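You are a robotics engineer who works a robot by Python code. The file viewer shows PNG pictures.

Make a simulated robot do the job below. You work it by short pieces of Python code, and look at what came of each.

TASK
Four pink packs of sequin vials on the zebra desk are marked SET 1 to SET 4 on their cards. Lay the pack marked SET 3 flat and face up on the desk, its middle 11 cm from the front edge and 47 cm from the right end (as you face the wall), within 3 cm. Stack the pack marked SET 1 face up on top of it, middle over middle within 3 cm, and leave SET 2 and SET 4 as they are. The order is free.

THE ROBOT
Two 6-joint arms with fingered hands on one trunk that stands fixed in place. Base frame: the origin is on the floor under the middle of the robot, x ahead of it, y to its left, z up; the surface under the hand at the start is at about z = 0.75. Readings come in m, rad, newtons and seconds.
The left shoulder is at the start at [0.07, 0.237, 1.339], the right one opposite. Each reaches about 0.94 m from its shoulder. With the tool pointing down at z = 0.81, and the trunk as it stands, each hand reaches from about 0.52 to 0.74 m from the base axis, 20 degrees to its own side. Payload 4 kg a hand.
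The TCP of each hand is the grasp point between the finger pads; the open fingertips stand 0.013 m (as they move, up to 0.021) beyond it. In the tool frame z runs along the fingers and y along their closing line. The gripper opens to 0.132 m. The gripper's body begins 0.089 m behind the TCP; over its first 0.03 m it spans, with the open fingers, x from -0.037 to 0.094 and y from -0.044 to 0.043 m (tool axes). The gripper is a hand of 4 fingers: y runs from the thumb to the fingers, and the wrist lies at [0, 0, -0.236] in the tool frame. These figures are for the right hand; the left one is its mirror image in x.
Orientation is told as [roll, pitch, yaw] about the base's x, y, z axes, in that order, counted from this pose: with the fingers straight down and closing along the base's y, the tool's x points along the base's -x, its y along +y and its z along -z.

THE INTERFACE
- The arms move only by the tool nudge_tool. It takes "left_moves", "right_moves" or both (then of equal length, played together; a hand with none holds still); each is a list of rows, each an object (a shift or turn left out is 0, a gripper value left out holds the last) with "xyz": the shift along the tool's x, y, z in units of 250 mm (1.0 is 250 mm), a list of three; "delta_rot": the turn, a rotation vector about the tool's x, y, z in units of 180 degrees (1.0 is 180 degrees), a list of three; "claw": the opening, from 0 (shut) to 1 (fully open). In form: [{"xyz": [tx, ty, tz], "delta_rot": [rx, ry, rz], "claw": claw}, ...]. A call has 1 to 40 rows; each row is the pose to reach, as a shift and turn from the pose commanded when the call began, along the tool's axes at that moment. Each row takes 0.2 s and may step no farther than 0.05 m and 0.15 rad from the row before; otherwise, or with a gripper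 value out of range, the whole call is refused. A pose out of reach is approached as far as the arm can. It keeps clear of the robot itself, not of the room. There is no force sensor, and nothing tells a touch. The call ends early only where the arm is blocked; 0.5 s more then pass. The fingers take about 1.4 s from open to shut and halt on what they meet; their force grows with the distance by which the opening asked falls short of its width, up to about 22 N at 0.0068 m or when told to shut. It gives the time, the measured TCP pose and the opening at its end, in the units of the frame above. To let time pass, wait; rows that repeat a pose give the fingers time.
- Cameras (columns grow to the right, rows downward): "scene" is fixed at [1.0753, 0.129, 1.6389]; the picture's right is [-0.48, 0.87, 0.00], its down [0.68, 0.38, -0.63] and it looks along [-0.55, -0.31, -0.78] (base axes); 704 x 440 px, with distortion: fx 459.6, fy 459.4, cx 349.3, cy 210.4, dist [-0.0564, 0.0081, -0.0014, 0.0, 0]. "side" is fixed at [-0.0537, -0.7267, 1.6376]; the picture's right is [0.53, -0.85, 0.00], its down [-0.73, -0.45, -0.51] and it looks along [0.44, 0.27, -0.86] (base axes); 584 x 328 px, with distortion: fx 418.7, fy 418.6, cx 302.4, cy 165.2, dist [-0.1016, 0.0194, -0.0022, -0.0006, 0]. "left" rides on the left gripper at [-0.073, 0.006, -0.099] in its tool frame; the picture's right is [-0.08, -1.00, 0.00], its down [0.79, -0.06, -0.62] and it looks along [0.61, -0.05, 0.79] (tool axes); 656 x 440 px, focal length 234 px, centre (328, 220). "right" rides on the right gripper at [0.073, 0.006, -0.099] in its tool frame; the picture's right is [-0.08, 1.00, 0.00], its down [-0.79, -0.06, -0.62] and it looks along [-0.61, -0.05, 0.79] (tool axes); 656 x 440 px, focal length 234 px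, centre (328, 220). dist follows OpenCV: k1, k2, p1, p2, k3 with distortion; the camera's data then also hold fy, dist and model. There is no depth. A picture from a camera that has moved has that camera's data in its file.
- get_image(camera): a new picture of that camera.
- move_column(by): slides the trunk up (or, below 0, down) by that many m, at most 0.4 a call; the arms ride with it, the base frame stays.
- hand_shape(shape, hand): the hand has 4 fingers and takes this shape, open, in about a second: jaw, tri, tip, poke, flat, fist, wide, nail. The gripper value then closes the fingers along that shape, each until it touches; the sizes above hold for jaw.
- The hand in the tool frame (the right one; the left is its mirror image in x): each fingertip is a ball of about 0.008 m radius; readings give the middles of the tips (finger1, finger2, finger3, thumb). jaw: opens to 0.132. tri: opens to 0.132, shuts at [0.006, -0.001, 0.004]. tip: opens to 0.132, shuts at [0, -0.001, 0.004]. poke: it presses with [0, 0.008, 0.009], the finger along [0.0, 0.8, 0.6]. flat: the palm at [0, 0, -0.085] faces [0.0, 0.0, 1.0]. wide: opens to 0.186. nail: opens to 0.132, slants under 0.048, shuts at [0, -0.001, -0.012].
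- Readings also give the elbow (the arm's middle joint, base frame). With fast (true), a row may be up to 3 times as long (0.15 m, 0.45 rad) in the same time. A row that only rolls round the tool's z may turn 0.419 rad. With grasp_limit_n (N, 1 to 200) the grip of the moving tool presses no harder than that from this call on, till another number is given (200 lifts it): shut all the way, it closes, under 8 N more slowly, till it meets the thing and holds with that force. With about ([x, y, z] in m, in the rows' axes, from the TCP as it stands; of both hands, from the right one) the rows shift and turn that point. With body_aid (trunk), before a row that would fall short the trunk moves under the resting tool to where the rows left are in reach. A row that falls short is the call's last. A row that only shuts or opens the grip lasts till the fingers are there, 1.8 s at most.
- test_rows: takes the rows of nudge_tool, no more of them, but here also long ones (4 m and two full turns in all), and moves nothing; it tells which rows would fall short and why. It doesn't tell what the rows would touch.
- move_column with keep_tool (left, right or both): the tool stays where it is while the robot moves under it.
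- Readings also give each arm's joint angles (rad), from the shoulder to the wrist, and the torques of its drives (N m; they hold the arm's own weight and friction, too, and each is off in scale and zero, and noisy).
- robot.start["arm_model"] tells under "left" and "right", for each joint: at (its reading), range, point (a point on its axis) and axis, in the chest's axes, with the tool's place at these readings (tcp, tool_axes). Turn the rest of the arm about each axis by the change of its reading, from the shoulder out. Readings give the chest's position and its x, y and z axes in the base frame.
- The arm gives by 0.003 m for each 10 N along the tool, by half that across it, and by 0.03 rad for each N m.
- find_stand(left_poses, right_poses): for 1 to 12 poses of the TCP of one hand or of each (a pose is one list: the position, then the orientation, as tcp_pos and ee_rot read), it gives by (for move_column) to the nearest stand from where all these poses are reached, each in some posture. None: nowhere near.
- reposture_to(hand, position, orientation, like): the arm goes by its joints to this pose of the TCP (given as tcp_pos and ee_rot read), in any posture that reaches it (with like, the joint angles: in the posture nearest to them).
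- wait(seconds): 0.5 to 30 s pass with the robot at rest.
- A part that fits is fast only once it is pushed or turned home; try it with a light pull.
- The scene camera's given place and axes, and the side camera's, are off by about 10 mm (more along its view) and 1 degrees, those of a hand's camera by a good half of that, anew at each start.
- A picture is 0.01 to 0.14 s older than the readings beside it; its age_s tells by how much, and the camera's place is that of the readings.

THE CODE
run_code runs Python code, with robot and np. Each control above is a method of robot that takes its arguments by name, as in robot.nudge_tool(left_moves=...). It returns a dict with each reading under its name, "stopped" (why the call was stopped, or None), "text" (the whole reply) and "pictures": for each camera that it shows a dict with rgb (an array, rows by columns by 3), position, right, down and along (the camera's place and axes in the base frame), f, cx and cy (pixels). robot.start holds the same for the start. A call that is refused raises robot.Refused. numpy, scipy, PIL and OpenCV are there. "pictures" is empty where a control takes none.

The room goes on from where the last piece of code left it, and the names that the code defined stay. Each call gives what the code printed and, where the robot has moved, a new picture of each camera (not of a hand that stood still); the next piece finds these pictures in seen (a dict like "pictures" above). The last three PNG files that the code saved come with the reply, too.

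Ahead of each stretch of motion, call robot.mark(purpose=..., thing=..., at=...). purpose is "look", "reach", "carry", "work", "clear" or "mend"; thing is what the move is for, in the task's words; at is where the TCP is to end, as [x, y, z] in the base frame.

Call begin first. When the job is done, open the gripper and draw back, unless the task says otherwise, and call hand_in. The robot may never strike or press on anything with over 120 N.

Request:
begin()

```text
The code runs in /workdir/runs/start0.
clock: 0.0
left_tcp_pos: [0.6967, 0.2374, 0.7865]
left_ee_rot: [0.003, 0.0, 0.0]
left_finger_gap: 0.1318
left_shape: jaw
left_fingertips: [[-0.0225, 0.0745, 0.0057], [0.0001, 0.0734, 0.0054], [0.0225, 0.0738, 0.0058], [-0.0001, -0.0759, 0.0038]]
left_joint angles: [1.007, 0.0, 0.0, 0.199, -0.003, -1.206, 1.573]
left_joint torques: [26.23, 0.95, -0.41, 7.03, 0.14, -0.08, -0.24]
left_elbow: [0.3894, 0.2361, 1.1747]
right_tcp_pos: [0.4628, -0.4794, 1.0235]
right_ee_rot: [0.0, 0.0, 0.0]
right_finger_gap: 0.1319
right_shape: jaw
right_fingertips: [[0.0233, 0.0739, 0.0061], [-0.0001, 0.0738, 0.0045], [-0.0235, 0.0738, 0.0048], [0.0004, -0.0755, 0.0044]]
right_joint angles: [-0.609, 2.15, 0.0, 1.862, -1.201, 0.827, 1.904]
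right_joint torques: [13.8, 13.53, 0.16, -2.39, 0.0, 0.0, 0.0]
right_elbow: [0.2071, -0.5368, 1.4817]
trunk travel left (down, up): [-0.822, 0.118]
chest position: [-0.0004, -0.0003, 1.3388]
chest axes: [[1.0, 0.0002, -0.0004], [-0.0002, 1.0, 0.0001], [0.0004, -0.0001, 1.0]]
at 0 s; pictures: scene, right, left, side
```

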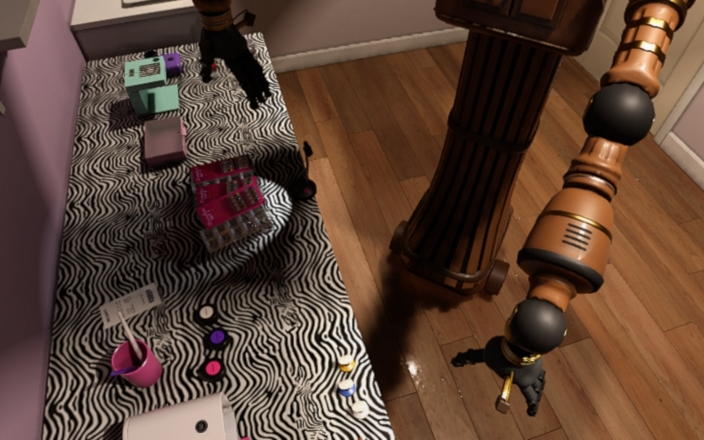

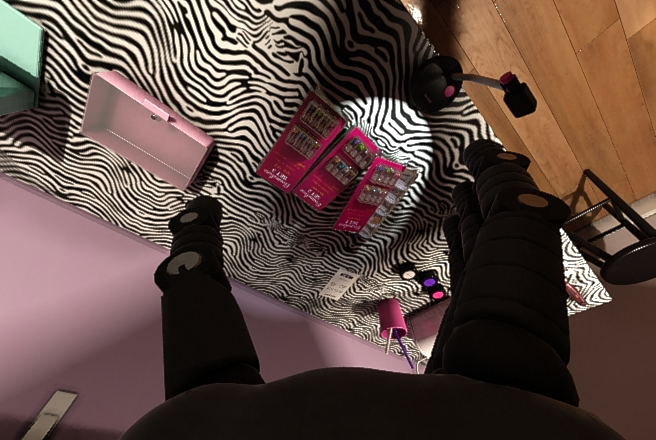

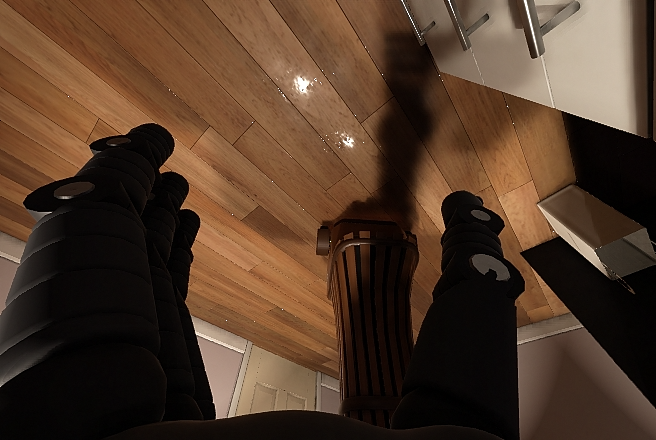

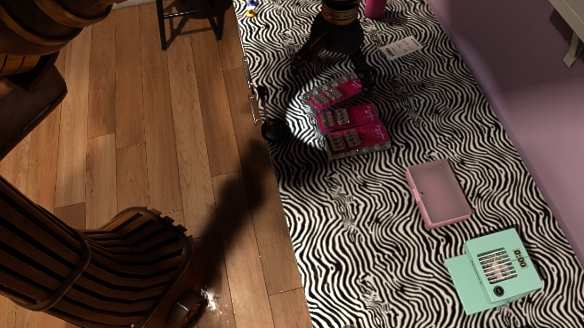

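```python
from PIL import Image
import cv2
P=robot.start['pictures']
for k,v in P.items():
    print(k,{a:(b if a!='rgb' else b.shape) for a,b in v.items()})
print({k:v for k,v in robot.start.items() if k not in('pictures','text')})
def crop(im,box,s,name):
    Image.fromarray(im).crop(box).resize(((box[2]-box[0])*s,(box[3]-box[1])*s),Image.LANCZOS).save(name)
crop(P['right']['rgb'],(240,70,440,260),5,'r.png')
crop(P['scene']['rgb'],(170,130,330,270),6,'s.png')
crop(P['side']['rgb'],(250,50,420,180),6,'d.png')
```

```text
scene {'position': array([1.0753, 0.129 , 1.6389]), 'right': array([-0.4846,  0.8747,  0.    ]), 'down': array([ 0.6791,  0.3762, -0.6304]), 'along': array([-0.5514, -0.3055, -0.7763]), 'f': 459.6, 'cx': 349.3, 'cy': 210.4, 'fy': 459.4, 'dist': array([-0.0564,  0.0081, -0.0014,  0.    ,  0.    ]), 'model': 'radial', 'age_s': 0.124, 'rgb': (440, 704, 3)}
right {'position': array([ 0.3892, -0.4721,  1.1194]), 'right': array([0.0763, 0.9971, 0.    ]), 'down': array([ 0.7849, -0.06  ,  0.6167]), 'along': array([ 0.6149, -0.047 , -0.7872]), 'f': 233.7, 'cx': 328.0, 'cy': 220.0, 'age_s': 0.047, 'rgb': (440, 656, 3)}
left {'position': array([0.7697, 0.2428, 0.8859]), 'right': array([ 0.0766, -0.997 , -0.0024]), 'down': array([-0.7859, -0.0619,  0.6153]), 'along': array([-0.6136, -0.0452, -0.7883]), 'f': 233.7, 'cx': 328.0, 'cy': 220.0, 'age_s': 0.027, 'rgb': (440, 656, 3)}
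side {'position': array([-0.0537, -0.7267,  1.6376]), 'right': array([ 0.5251, -0.851 ,  0.    ]), 'down': array([-0.7302, -0.4505, -0.5137]), 'along': array([ 0.4372,  0.2697, -0.858 ]), 'f': 418.7, 'cx': 302.4, 'cy': 165.2, 'fy': 418.6, 'dist': array([-0.1016,  0.0194, -0.0022, -0.0006,  0.    ]), 'model': 'radial', 'age_s': 0.085, 'rgb': (328, 584, 3)}
{'stopped': None, 'clock': 0.0, 'left_tcp_pos': [0.6967, 0.2374, 0.7865], 'left_ee_rot': [0.003, 0.0, 0.0], 'left_finger_gap': 0.1318, 'left_shape': 'jaw', 'left_fingertips': [[-0.0225, 0.0745, 0.0057], [0.0001, 0.0734, 0.0054], [0.0225, 0.0738, 0.0058], [-0.0001, -0.0759, 0.0038]], 'left_joint angles': [1.007, 0.0, 0.0, 0.199, -0.003, -1.206, 1.573], 'left_joint torques': [26.23, 0.95, -0.41, 7.03, 0.14, -0.08, -0.24], 'left_elbow': [0.3894, 0.2361, 1.1747], 'right_tcp_pos': [0.4628, -0.4794, 1.0235], 'right_ee_rot': [0.0, 0.0, 0.0], 'right_finger_gap': 0.1319, 'right_shape': 'jaw', 'right_fingertips': [[0.0233, 0.0739, 0.0061], [-0.0001, 0.0738, 0.0045], [-0.0235, 0.0738, 0.0048], [0.0004, -0.0755, 0.0044]], 'right_joint angles': [-0.609, 2.15, 0.0, 1.862, -1.201, 0.827, 1.904], 'right_joint torques': [13.8, 13.53, 0.16, -2.39, 0.0, 0.0, 0.0], 'right_elbow': [0.2071, -0.5368, 1.4817], 'trunk travel left (down, up)': [-0.822, 0.118], 'chest position': [-0.0004, -0.0003, 1.3388], 'chest axes': [[1.0, 0.0002, -0.0004], [-0.0002, 1.0, 0.0001], [0.0004, -0.0001, 1.0]], 'arm_model': {'left': {'at': [1.00758, -0.0007, 0.0, 0.19862, -0.00279, -1.20532, 1.57184], 'range': [[-1.15192, 2.96706], [-0.40143, 2.56563], [0.0, 0.0], [0.03491, 2.51327], [-2.86234, 2.86234], [-2.00713, 2.00713], [-3.00197, 3.00197]], 'point': [[0.0695, 0.1639, 0.0003], [0.0695, 0.2368, 0.0003], [0.1605, 0.2367, -0.0571], [0.3893, 0.2366, -0.1645], [0.4803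, 0.2365, -0.2327], [0.6974, 0.2363, -0.3154], [0.6975, 0.2364, -0.3704]], 'axis': [[0.0, -1.0, 0.0001], [0.5335, 0.0001, 0.8458], [0.0, 0.0, 0.0], [-0.0006, -1.0, 0.0004], [-0.9344, 0.0007, 0.3562], [-0.0016, -1.0, -0.0022], [-0.0013, -0.0022, 1.0]], 'slides': [False, False, False, False, False, False, False], 'tcp': [0.6977, 0.2368, -0.5517], 'tool_axes': [[-1.0, 0.0006, -0.0013], [0.0006, 1.0, 0.0022], [0.0013, 0.0022, -1.0]]}, 'right': {'at': [-0.60825, 2.15059, 0.0, 1.86262, -1.20096, 0.82764, 1.90363], 'range': [[-1.15192, 2.96706], [-0.40143, 2.56563], [0.0, 0.0], [0.03491, 2.51327], [-2.86234, 2.86234], [-2.00713, 2.00713], [-3.00197, 3.00197]], 'point': [[0.0695, -0.1637, 0.0003], [0.0695, -0.2366, 0.0003], [0.1032, -0.3266, 0.0487], [0.2073, -0.5364, 0.1436], [0.3002, -0.5352, 0.078], [0.4619, -0.4793, -0.0791], [0.4619, -0.4793, -0.1341]], 'axis': [[0.0, -1.0, 0.0001], [-0.8208, 0.0, 0.5712], [0.0, 0.0, 0.0], [0.4778, 0.5479, 0.6867], [0.6961, 0.2406, -0.6764], [-0.3268, 0.9451, -0.0001], [0.0003, 0.0, -1.0]], 'slides': [False, False, False, False, False, False, False], 'tcp': [0.462, -0.4793, -0.3154], 'tool_axes': [[-1.0, -0.0002, -0.0003], [-0.0002, 1.0, 0.0], [0.0003, 0.0, -1.0]]}}}
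at 0 s; pictures: r.png, s.png, d.png
```

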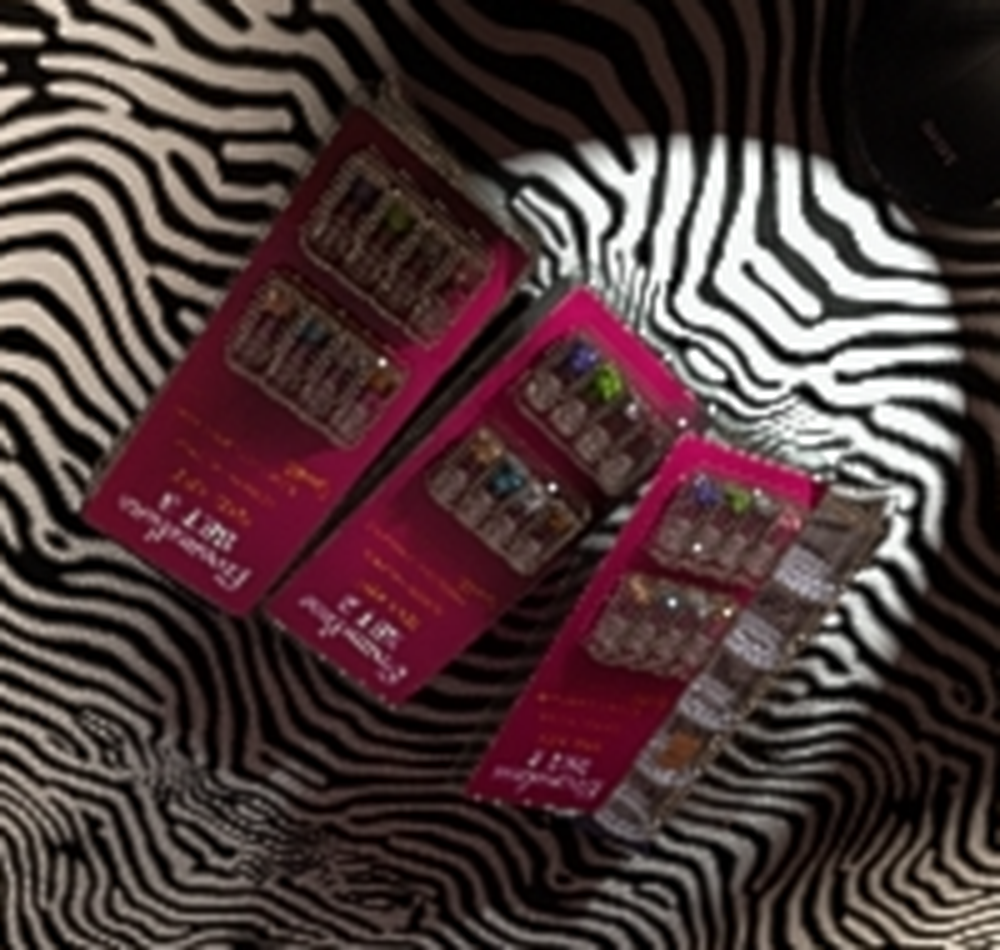

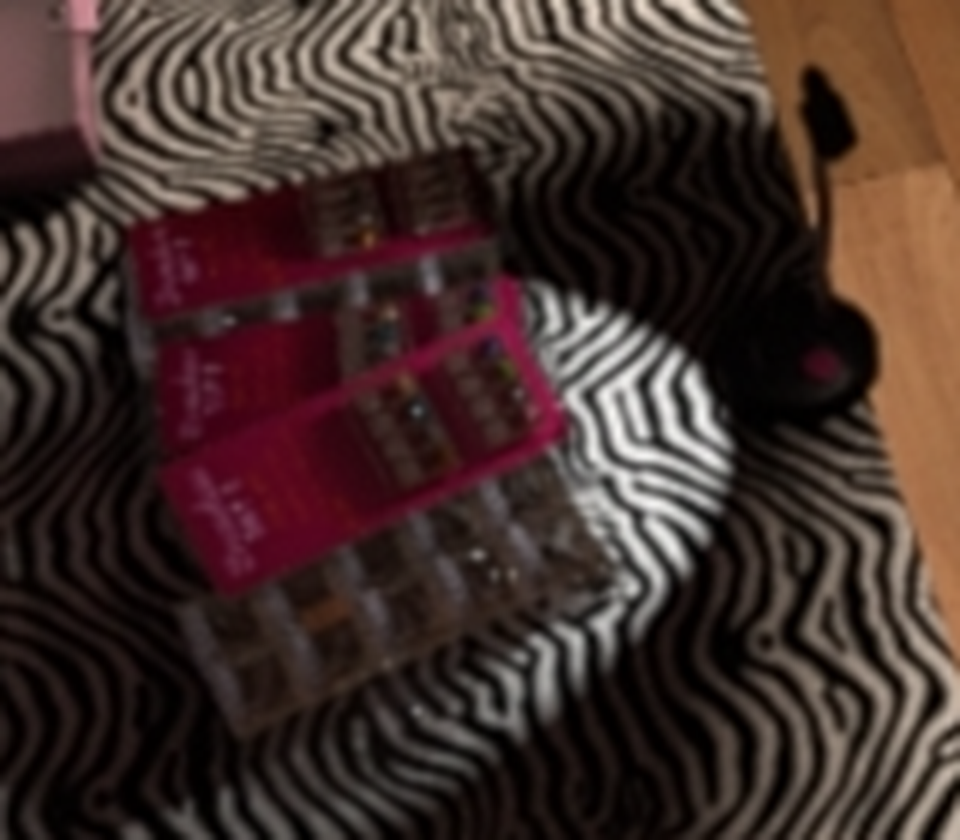

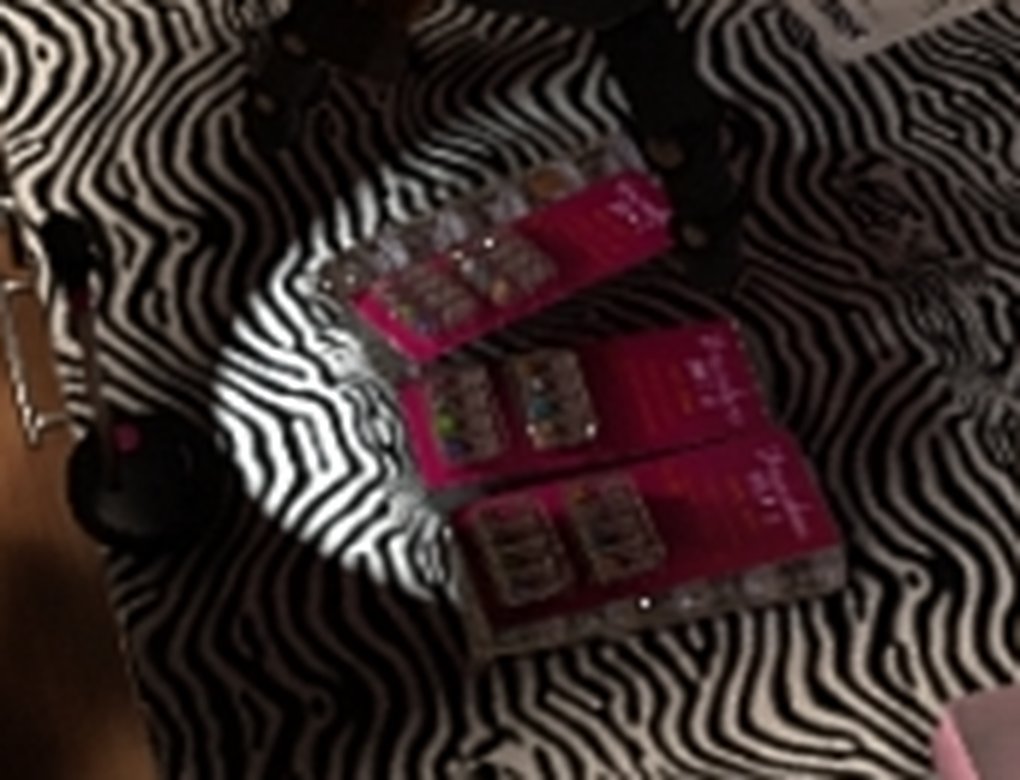

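```python
def enh(im,g=0.6):
    return (255*(im/255.)**g).astype(np.uint8)
def crop(im,box,s,name,g=0.6,grid=None):
    I=Image.fromarray(enh(im,g)).crop(box).resize(((box[2]-box[0])*s,(box[3]-box[1])*s),Image.BICUBIC)
    if grid:
        from PIL import ImageDraw
        d=ImageDraw.Draw(I)
        for x in range((box[0]//grid+1)*grid,box[2],grid):
            X=(x-box[0]+.5)*s; d.line([(X,0),(X,8)],fill=(0,255,255)); d.text((X+2,8),str(x),fill=(0,255,255))
        for y in range((box[1]//grid+1)*grid,box[3],grid):
            Y=(y-box[1]+.5)*s; d.line([(0,Y),(8,Y)],fill=(0,255,255)); d.text((10,Y-5),str(y),fill=(0,255,255))
    I.save(name)
crop(P['right']['rgb'],(245,75,435,255),6,'r.png',grid=10)
crop(P['scene']['rgb'],(180,145,290,260),9,'s.png',grid=10)
crop(P['side']['rgb'],(290,60,405,170),9,'d.png',grid=10)
```

```text
at 0 s; pictures: r.png, s.png, d.png
```

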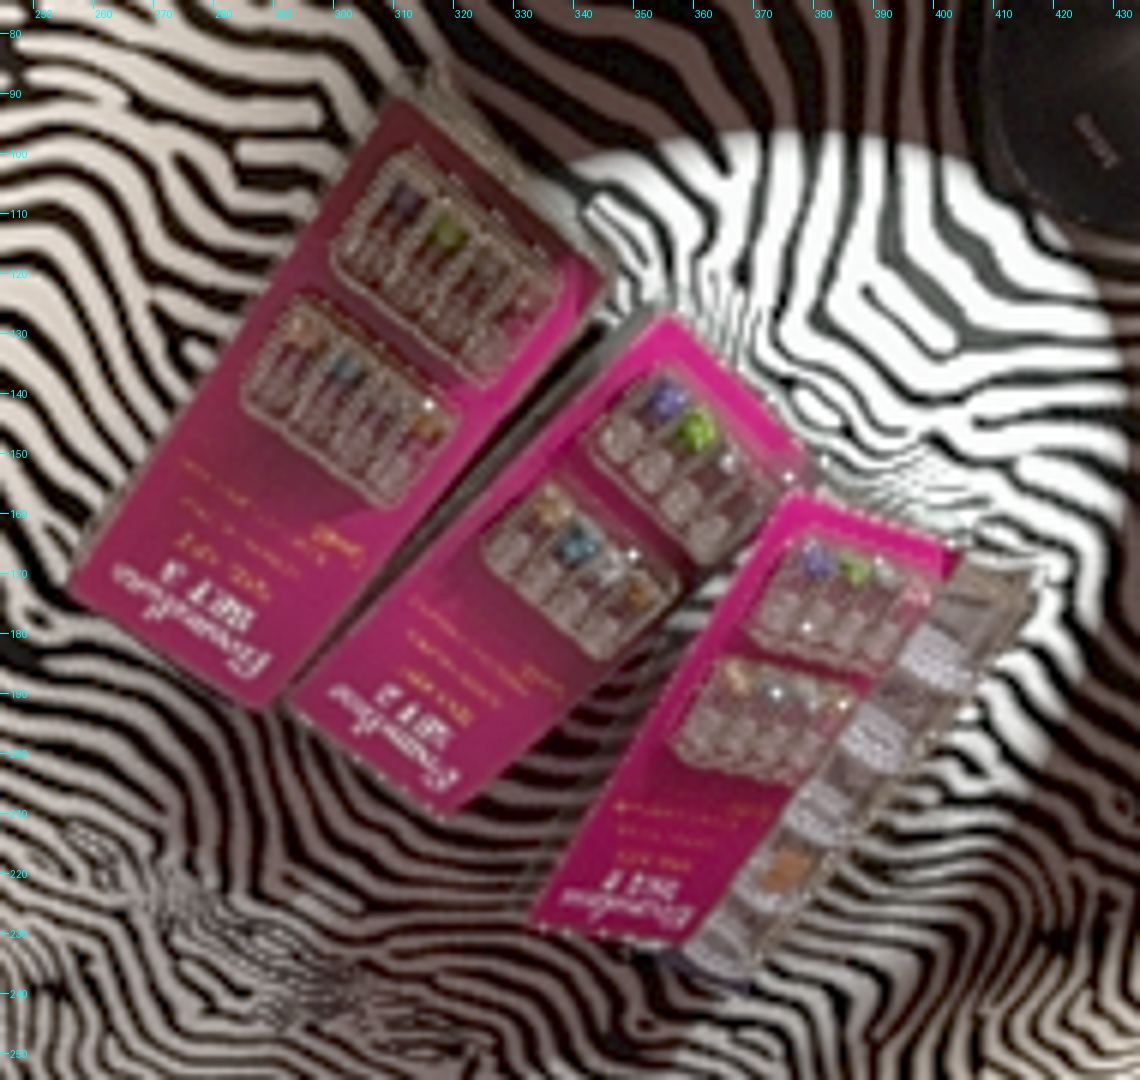

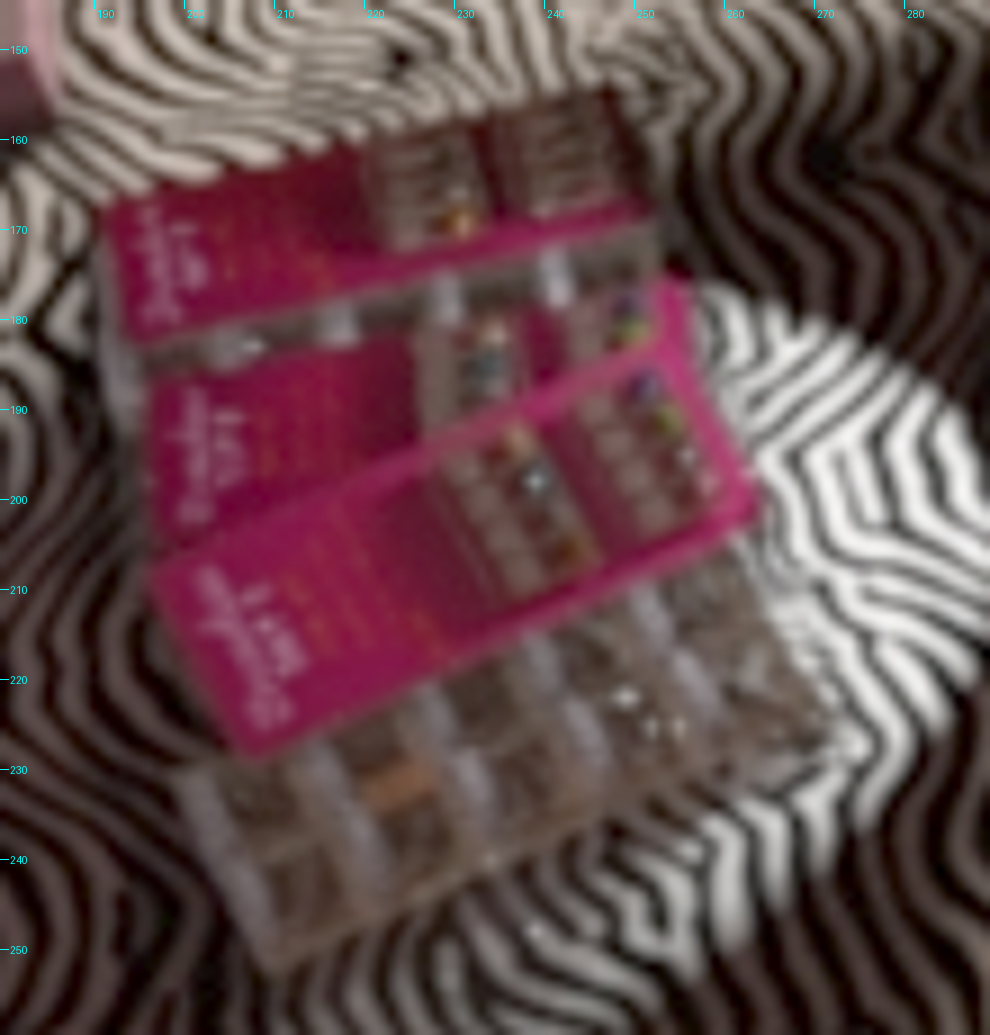

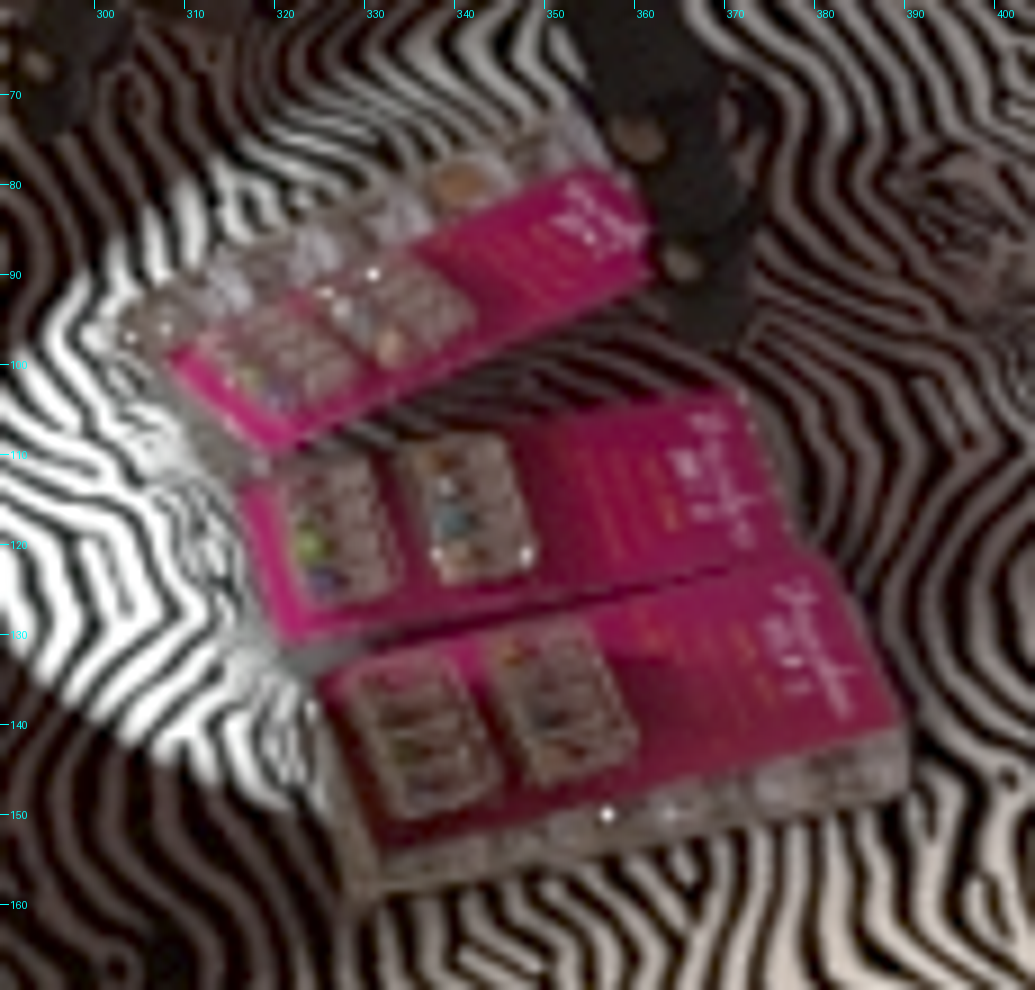

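```python
def ray(c,u,v):
    fx=c['f']; fy=c.get('fy',fx)
    if 'dist' in c:
        K=np.array([[fx,0,c['cx']],[0,fy,c['cy']],[0,0,1.]])
        x,y=cv2.undistortPoints(np.array([[[u,v]]],float),K,np.array(c['dist'],float))[0,0]
    else: x,y=(u-c['cx'])/fx,(v-c['cy'])/fy
    d=np.array(c['along'])+x*np.array(c['right'])+y*np.array(c['down'])
    return np.array(c['position']),d/np.linalg.norm(d)
def proj(c,p):
    p=np.atleast_2d(p)-c['position']
    z=p@c['along']; x=p@c['right']/z; y=p@c['down']/z
    if 'dist' in c:
        k1,k2,p1,p2,k3=c['dist']; r=x*x+y*y; s=1+k1*r+k2*r*r
        x,y=x*s+2*p1*x*y+p2*(r+2*x*x), y*s+p1*(r+2*y*y)+2*p2*x*y
    return np.c_[c['f']*x+c['cx'],c.get('fy',c['f'])*y+c['cy']]
def tri(obs):
    A=np.zeros((3,3));b=np.zeros(3)
    for c,(u,v) in obs:
        o,d=ray(c,u,v); M=np.eye(3)-np.outer(d,d); A+=M; b+=M@o
    p=np.linalg.solve(A,b)
    return p,[np.round(proj(c,p)[0]-np.array(uv),1) for c,uv in obs]
def onz(c,u,v,z):
    o,d=ray(c,u,v); return o+d*(z-o[2])/d[2]
R_=lambda X,Y:(245+X/6-.5,75+Y/6-.5)
S_=lambda X,Y:(180+X/9-.5,145+Y/9-.5)
D_=lambda X,Y:(290+X/9-.5,60+Y/9-.5)
pts={
'3FR':(R_(393,97),S_(612,88),D_(385,852)),
'3FL':(R_(600,268),S_(650,215),D_(315,672)),
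'3BL':(R_(262,710),S_(128,348),D_(820,555)),
'3BR':(R_(68,595),S_(100,207),D_(905,725)),
'2FR':(R_(668,315),S_(682,275),D_(290,640)),
'2FL':(R_(815,465),None,D_(238,485)),
'2BL':(R_(450,817),None,D_(735,390)),
'2BR':(R_(287,698),S_(148,378),None),
'1FR':(R_(790,490),S_(680,335),D_(278,452)),
'1FL':(R_(960,548),S_(757,512),D_(168,358)),
'1BL':(R_(680,948),S_(245,760),D_(590,165)),
'1BR':(R_(527,925),S_(148,572),D_(655,270)),
}
T={}
for k,v in pts.items():
    p,e=tri([(P[n],uv) for n,uv in zip(('right','scene','side'),v) if uv]); T[k]=p
    print(k,p.round(4),e)
for s in '321':
    print(s,[round(np.linalg.norm(T[s+a]-T[s+b]),4) for a,b in(('FR','FL'),('FL','BL'),('BL','BR'),('BR','FR'))])
Image.fromarray(enh(P['scene']['rgb'])).resize((1408,880),Image.BICUBIC).save('s.png')
Image.fromarray(enh(P['side']['rgb'])).resize((1460,820),Image.BICUBIC).save('d.png')
Image.fromarray(enh(P['right']['rgb'])).resize((1312,880),Image.BICUBIC).save('r.png')
```

```text
3FR [ 0.4409 -0.5087  0.803 ] [array([-8.9,  3.3]), array([5.7, 0.9]), array([ 1.4, -1.9])]
3FL [ 0.4775 -0.4668  0.8067] [array([-7.2,  4.4]), array([5.9, 0.2]), array([ 1.7, -1.2])]
3BL [ 0.5878 -0.5634  0.7996] [array([-7.,  5.]), array([6.5, 2. ]), array([ 0.8, -0.5])]
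3BR [ 0.5502 -0.6077  0.7977] [array([-8. ,  4.7]), array([6.2, 2.4]), array([ 0.8, -0.8])]
2FR [ 0.4883 -0.4518  0.7996] [array([-7. ,  2.6]), array([5.1, 0.3]), array([ 1.3, -1.6])]
2FL [ 0.5288 -0.4066  0.787 ] [array([-0.8,  0.6]), array([-0.5,  0. ])]
2BL [ 0.6441 -0.508   0.77  ] [array([-0.3,  2.2]), array([-1. ,  1.3])]
2BR [ 0.59   -0.5579  0.7931] [array([-7. ,  5.8]), array([6. , 1.8])]
1FR [ 0.5229 -0.4251  0.823 ] [array([-5.6,  3.7]), array([ 4.4, -0. ]), array([ 0.7, -0.6])]
1FL [ 0.5497 -0.3789  0.8053] [array([-4.6,  4. ]), array([ 6. , -0.5]), array([ 2.4, -0.3])]
1BL [ 0.6805 -0.4454  0.8007] [array([-3.2,  4.1]), array([6.3, 0.7]), array([1.9, 0.3])]
1BR [ 0.6504 -0.4897  0.8164] [array([-3. ,  2.6]), array([9. , 1.1]), array([ 5.1, -1.4])]
3 [np.float64(0.0558), np.float64(0.1468), np.float64(0.0582), np.float64(0.1476)]
2 [np.float64(0.0619), np.float64(0.1546), np.float64(0.0771), np.float64(0.1471)]
1 [np.float64(0.0562), np.float64(0.1468), np.float64(0.0558), np.float64(0.1431)]
at 0 s; pictures: s.png, d.png, r.png
```

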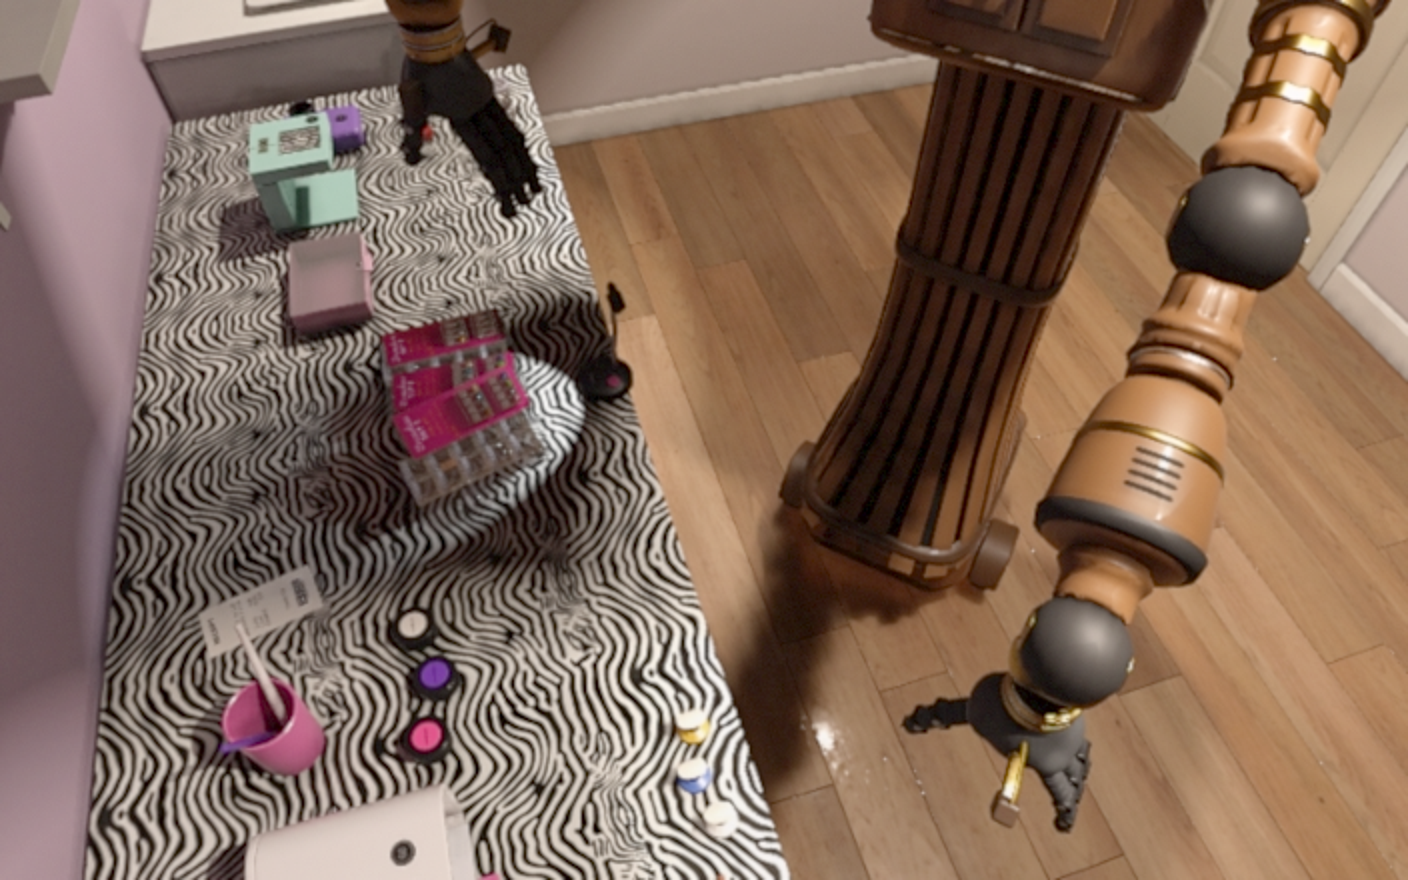

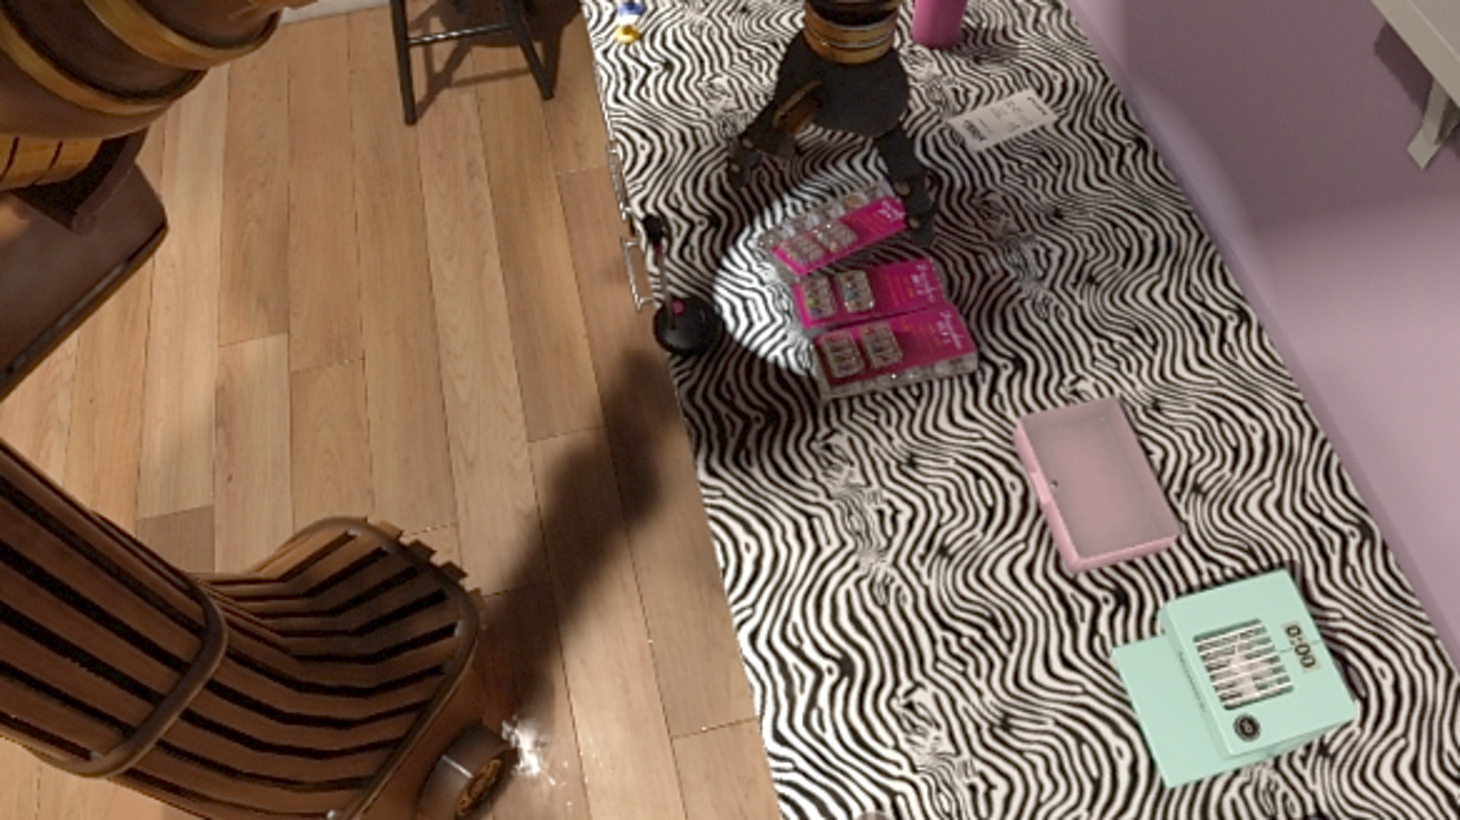

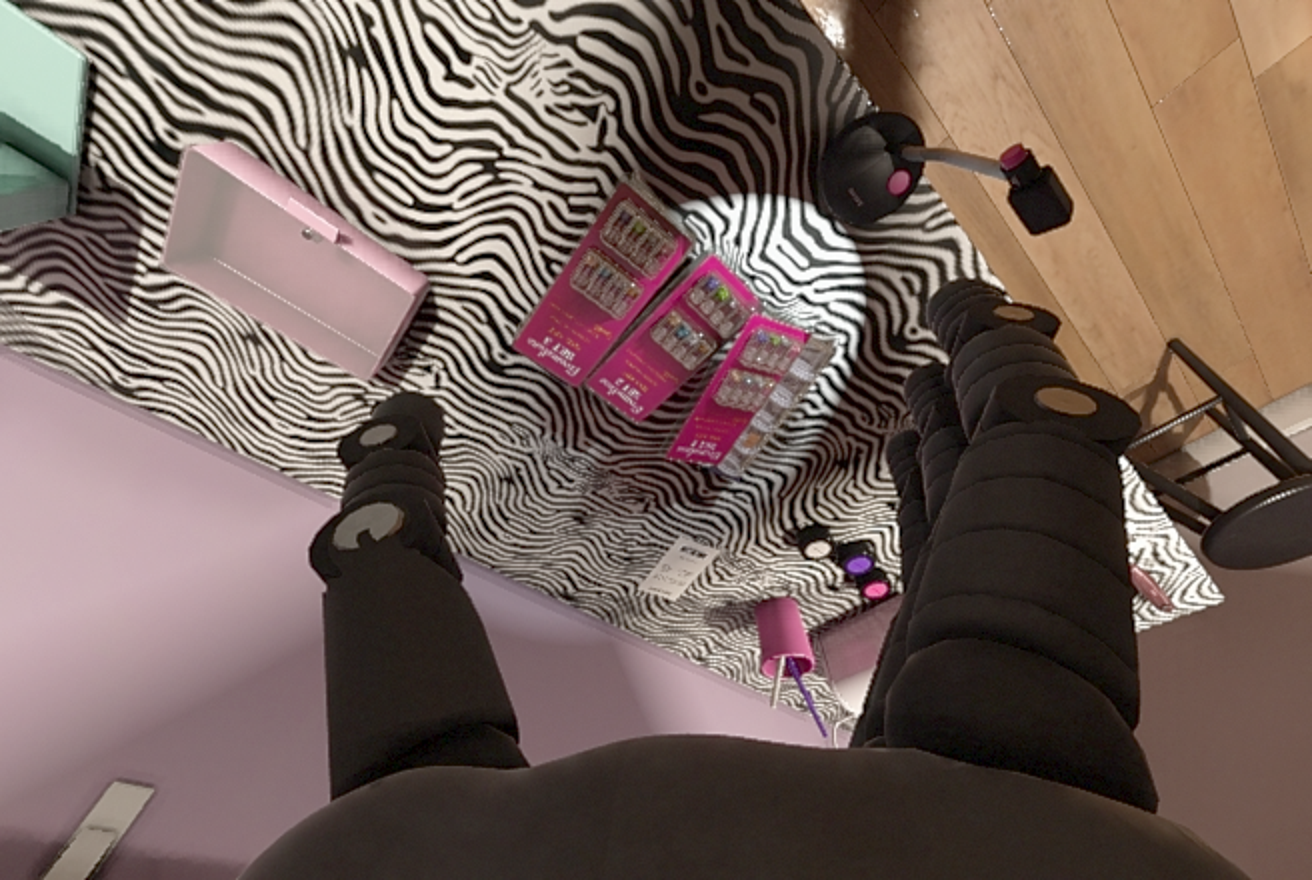

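```python
def ortho(c,z,x0=0.0,x1=1.1,y0=-1.3,y1=0.1,res=0.0015):
    xs=np.arange(x1,x0,-res); ys=np.arange(y1,y0,-res)
    X,Y=np.meshgrid(xs,ys,indexing='ij')
    pts=np.c_[X.ravel(),Y.ravel(),np.full(X.size,z)]
    uv=proj(c,pts).astype(np.float32)
    d=(pts-c['position']); zz=d@c['along']; 
    bad=(zz<0.02)|(np.hypot(d@c['right'],d@c['down'])/np.maximum(zz,1e-3)>(1.2 if 'dist' in c else 3))
    uv[bad]=-10
    return cv2.remap(enh(c['rgb']),uv[:,0].reshape(X.shape),uv[:,1].reshape(X.shape),cv2.INTER_CUBIC)
for n in('scene','side','right'):
    Image.fromarray(ortho(P[n],0.75,x0=-0.2,x1=1.2,y0=-1.45,y1=0.2)).save('o_'+n+'.png')
```

```text
at 0 s; pictures: o_scene.png, o_side.png, o_right.png
```

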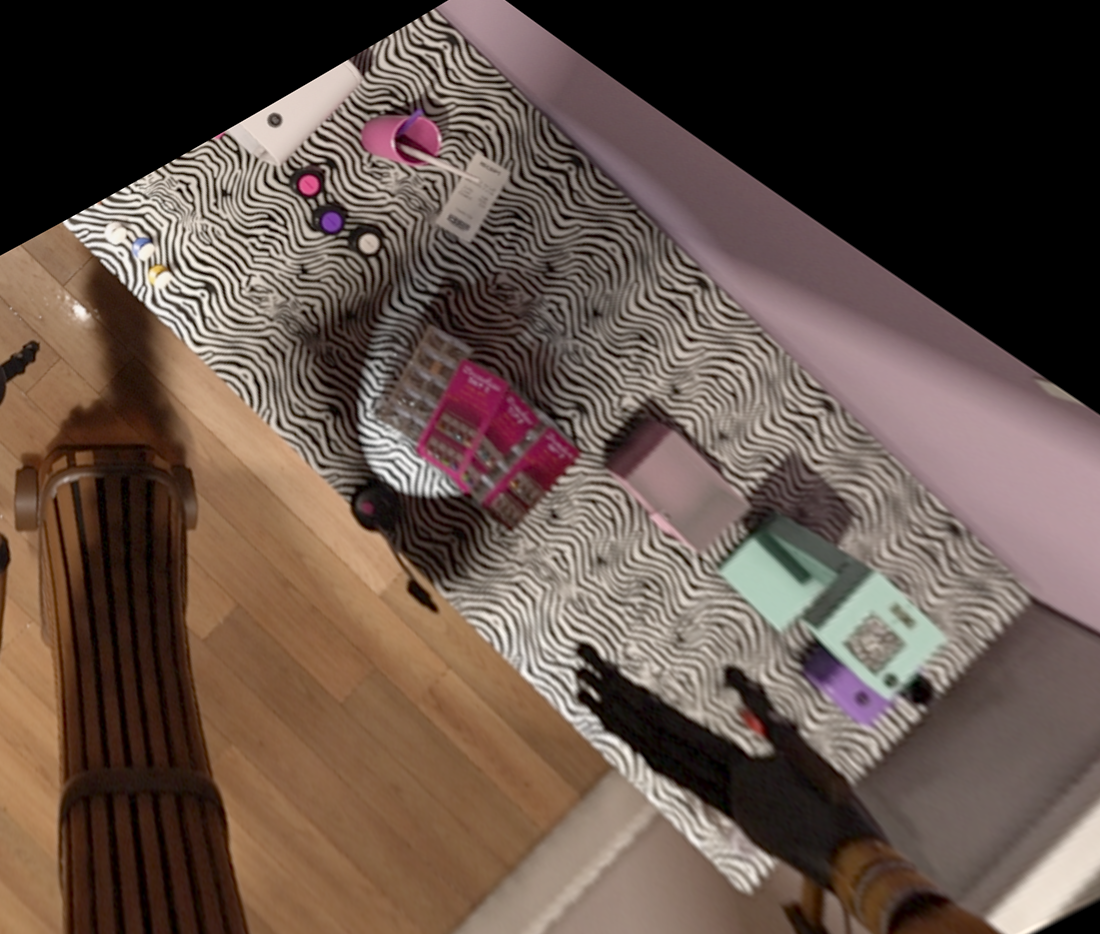

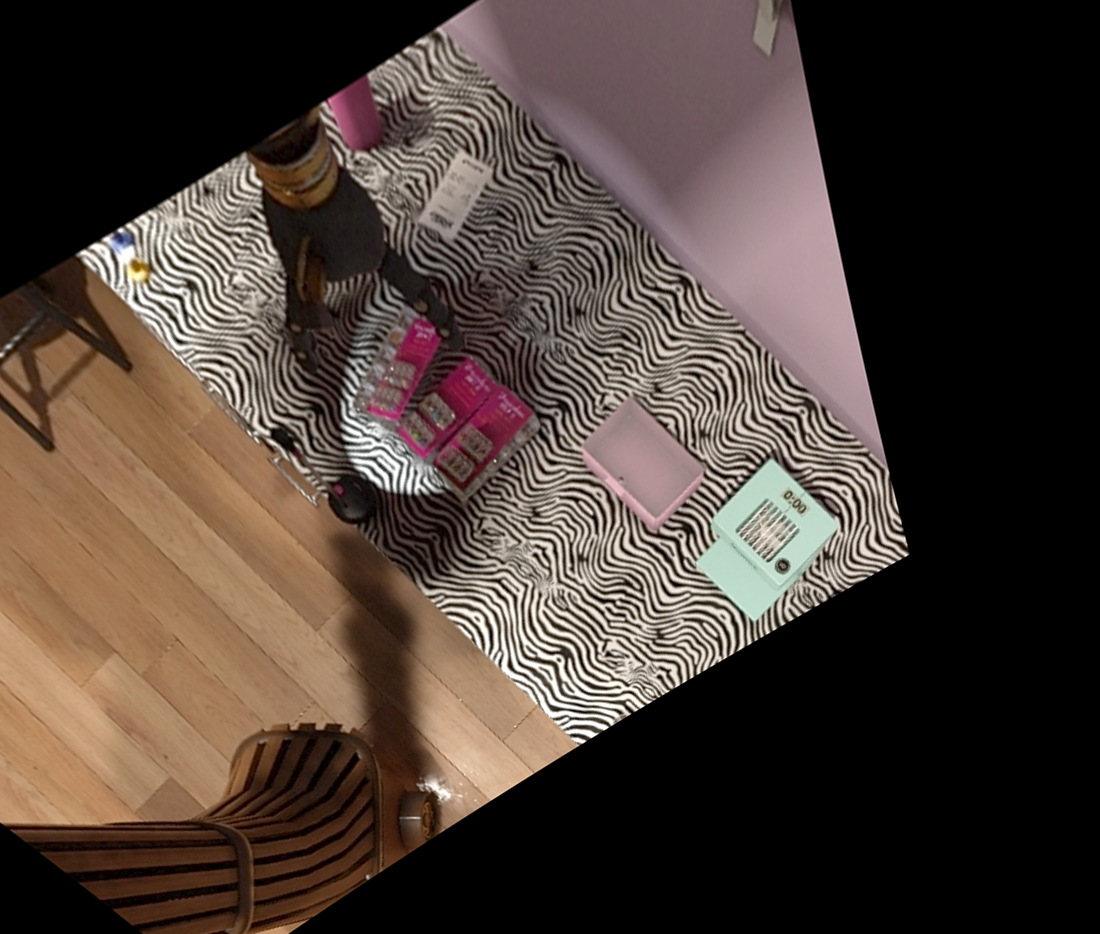

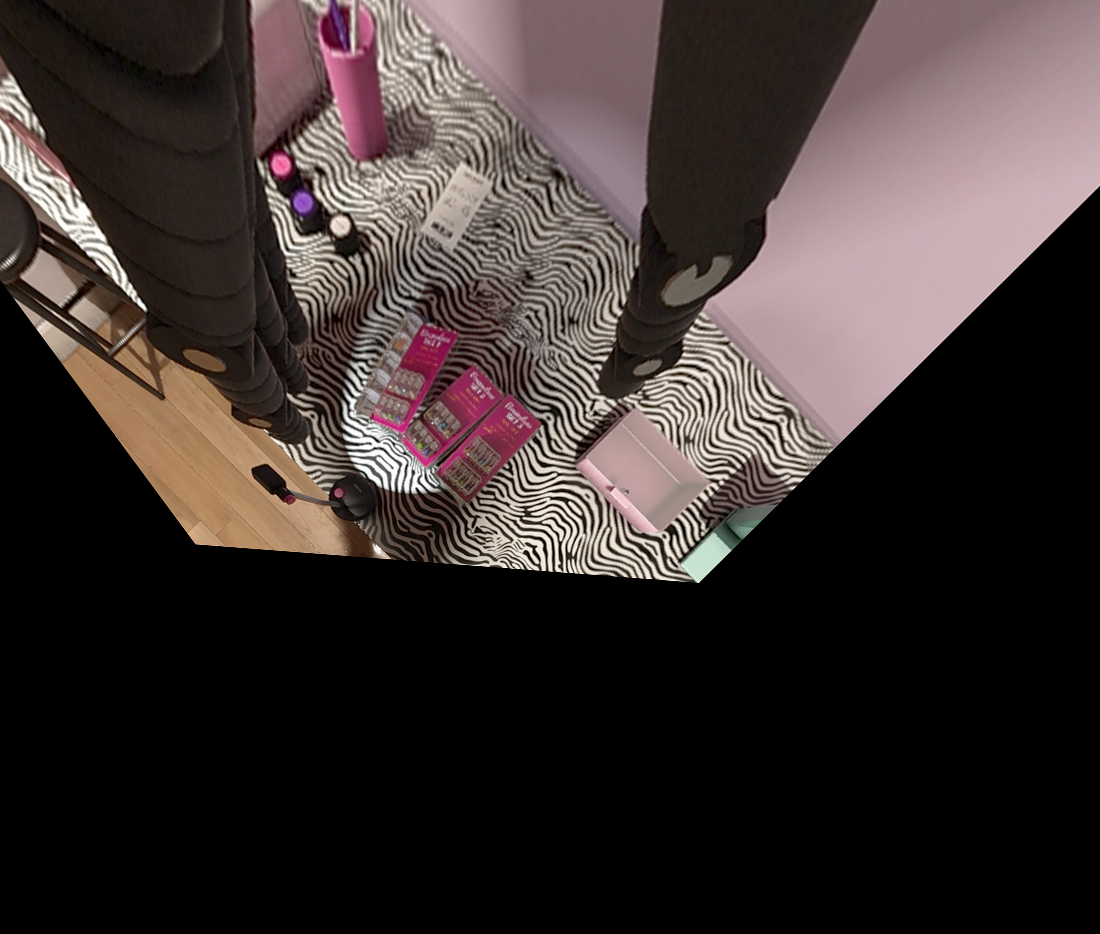

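```python
from scipy.optimize import least_squares
from scipy.spatial.transform import Rotation as Rot
from scipy import ndimage as ndi
def gray_n(im):
    g=cv2.cvtColor(im,cv2.COLOR_RGB2GRAY).astype(np.float32)
    m=cv2.GaussianBlur(g,(0,0),8); s=np.sqrt(cv2.GaussianBlur((g-m)**2,(0,0),8))+6
    return (g-m)/s
def match(ca,cb,z,x0=-0.2,x1=1.2,y0=-1.45,y1=0.2,res=0.0015,h=20,sr=22,step=24,thr=0.75):
    A=gray_n(ortho(ca,z,x0,x1,y0,y1,res)); B=gray_n(ortho(cb,z,x0,x1,y0,y1,res)); out=[]
    for i in range(h+sr,A.shape[0]-h-sr,step):
        for j in range(h+sr,A.shape[1]-h-sr,step):
            t=A[i-h:i+h+1,j-h:j+h+1]
            if t.std()<0.6: continue
            r=cv2.matchTemplate(B[i-h-sr:i+h+sr+1,j-h-sr:j+h+sr+1],t,cv2.TM_CCOEFF_NORMED)
            a,b=np.unravel_index(r.argmax(),r.shape)
            if r[a,b]<thr or a in(0,2*sr) or b in(0,2*sr): continue
            r2=r.copy(); r2[max(0,a-3):a+4,max(0,b-3):b+4]=-1
            if r2.max()>r[a,b]-0.06: continue
            da=.5*(r[a-1,b]-r[a+1,b])/(r[a-1,b]-2*r[a,b]+r[a+1,b]); db=.5*(r[a,b-1]-r[a,b+1])/(r[a,b-1]-2*r[a,b]+r[a,b+1])
            pa=np.array([x1-i*res,y1-j*res,z]); pb=np.array([x1-(i+a-sr+da)*res,y1-(j+b-sr+db)*res,z])
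            out.append(np.r_[proj(ca,pa)[0],proj(cb,pb)[0],pa[:2],pb[:2]-pa[:2]])
    return np.array(out)
M={}
for a,b in(('scene','side'),('scene','right'),('side','right')):
    M[a,b]=match(P[a],P[b],0.75); print(a,b,len(M[a,b]),np.median(M[a,b][:,6:],0),M[a,b][:,6:].std(0))
R0=np.diag([-1.,1,-1])
def toolR(rot): return Rot.from_euler('xyz',rot).as_matrix()@R0
from PIL import ImageDraw
st=robot.start
tips={h:np.array(st[h+'_tcp_pos'])+np.array(st[h+'_fingertips'])@toolR(st[h+'_ee_rot']).T for h in('left','right')}
def show(c,pts,box,s,name,g=0.45,grid=10):
    crop(c['rgb'],box,s,name,g,grid); I=Image.open(name); d=ImageDraw.Draw(I)
    for u,v in proj(c,pts):
        X,Y=(u-box[0]+.5)*s,(v-box[1]+.5)*s; d.ellipse([X-3,Y-3,X+3,Y+3],outline=(0,255,0))
    I.save(name)
show(P['scene'],tips['left'],(440,330,560,430),8,'a.png')
show(P['scene'],tips['right'],(185,20,295,120),8,'b.png')
show(P['side'],tips['right'],(280,20,390,110),8,'c.png')
```

```text
scene side 299 [0.00310608 0.02673097] [0.00264278 0.0037959 ]
scene right 99 [-0.01103197  0.02378927] [0.00815686 0.00779679]
side right 170 [-0.01288933  0.00573454] [0.0079965  0.00979785]
at 0 s; pictures: a.png, b.png, c.png
```

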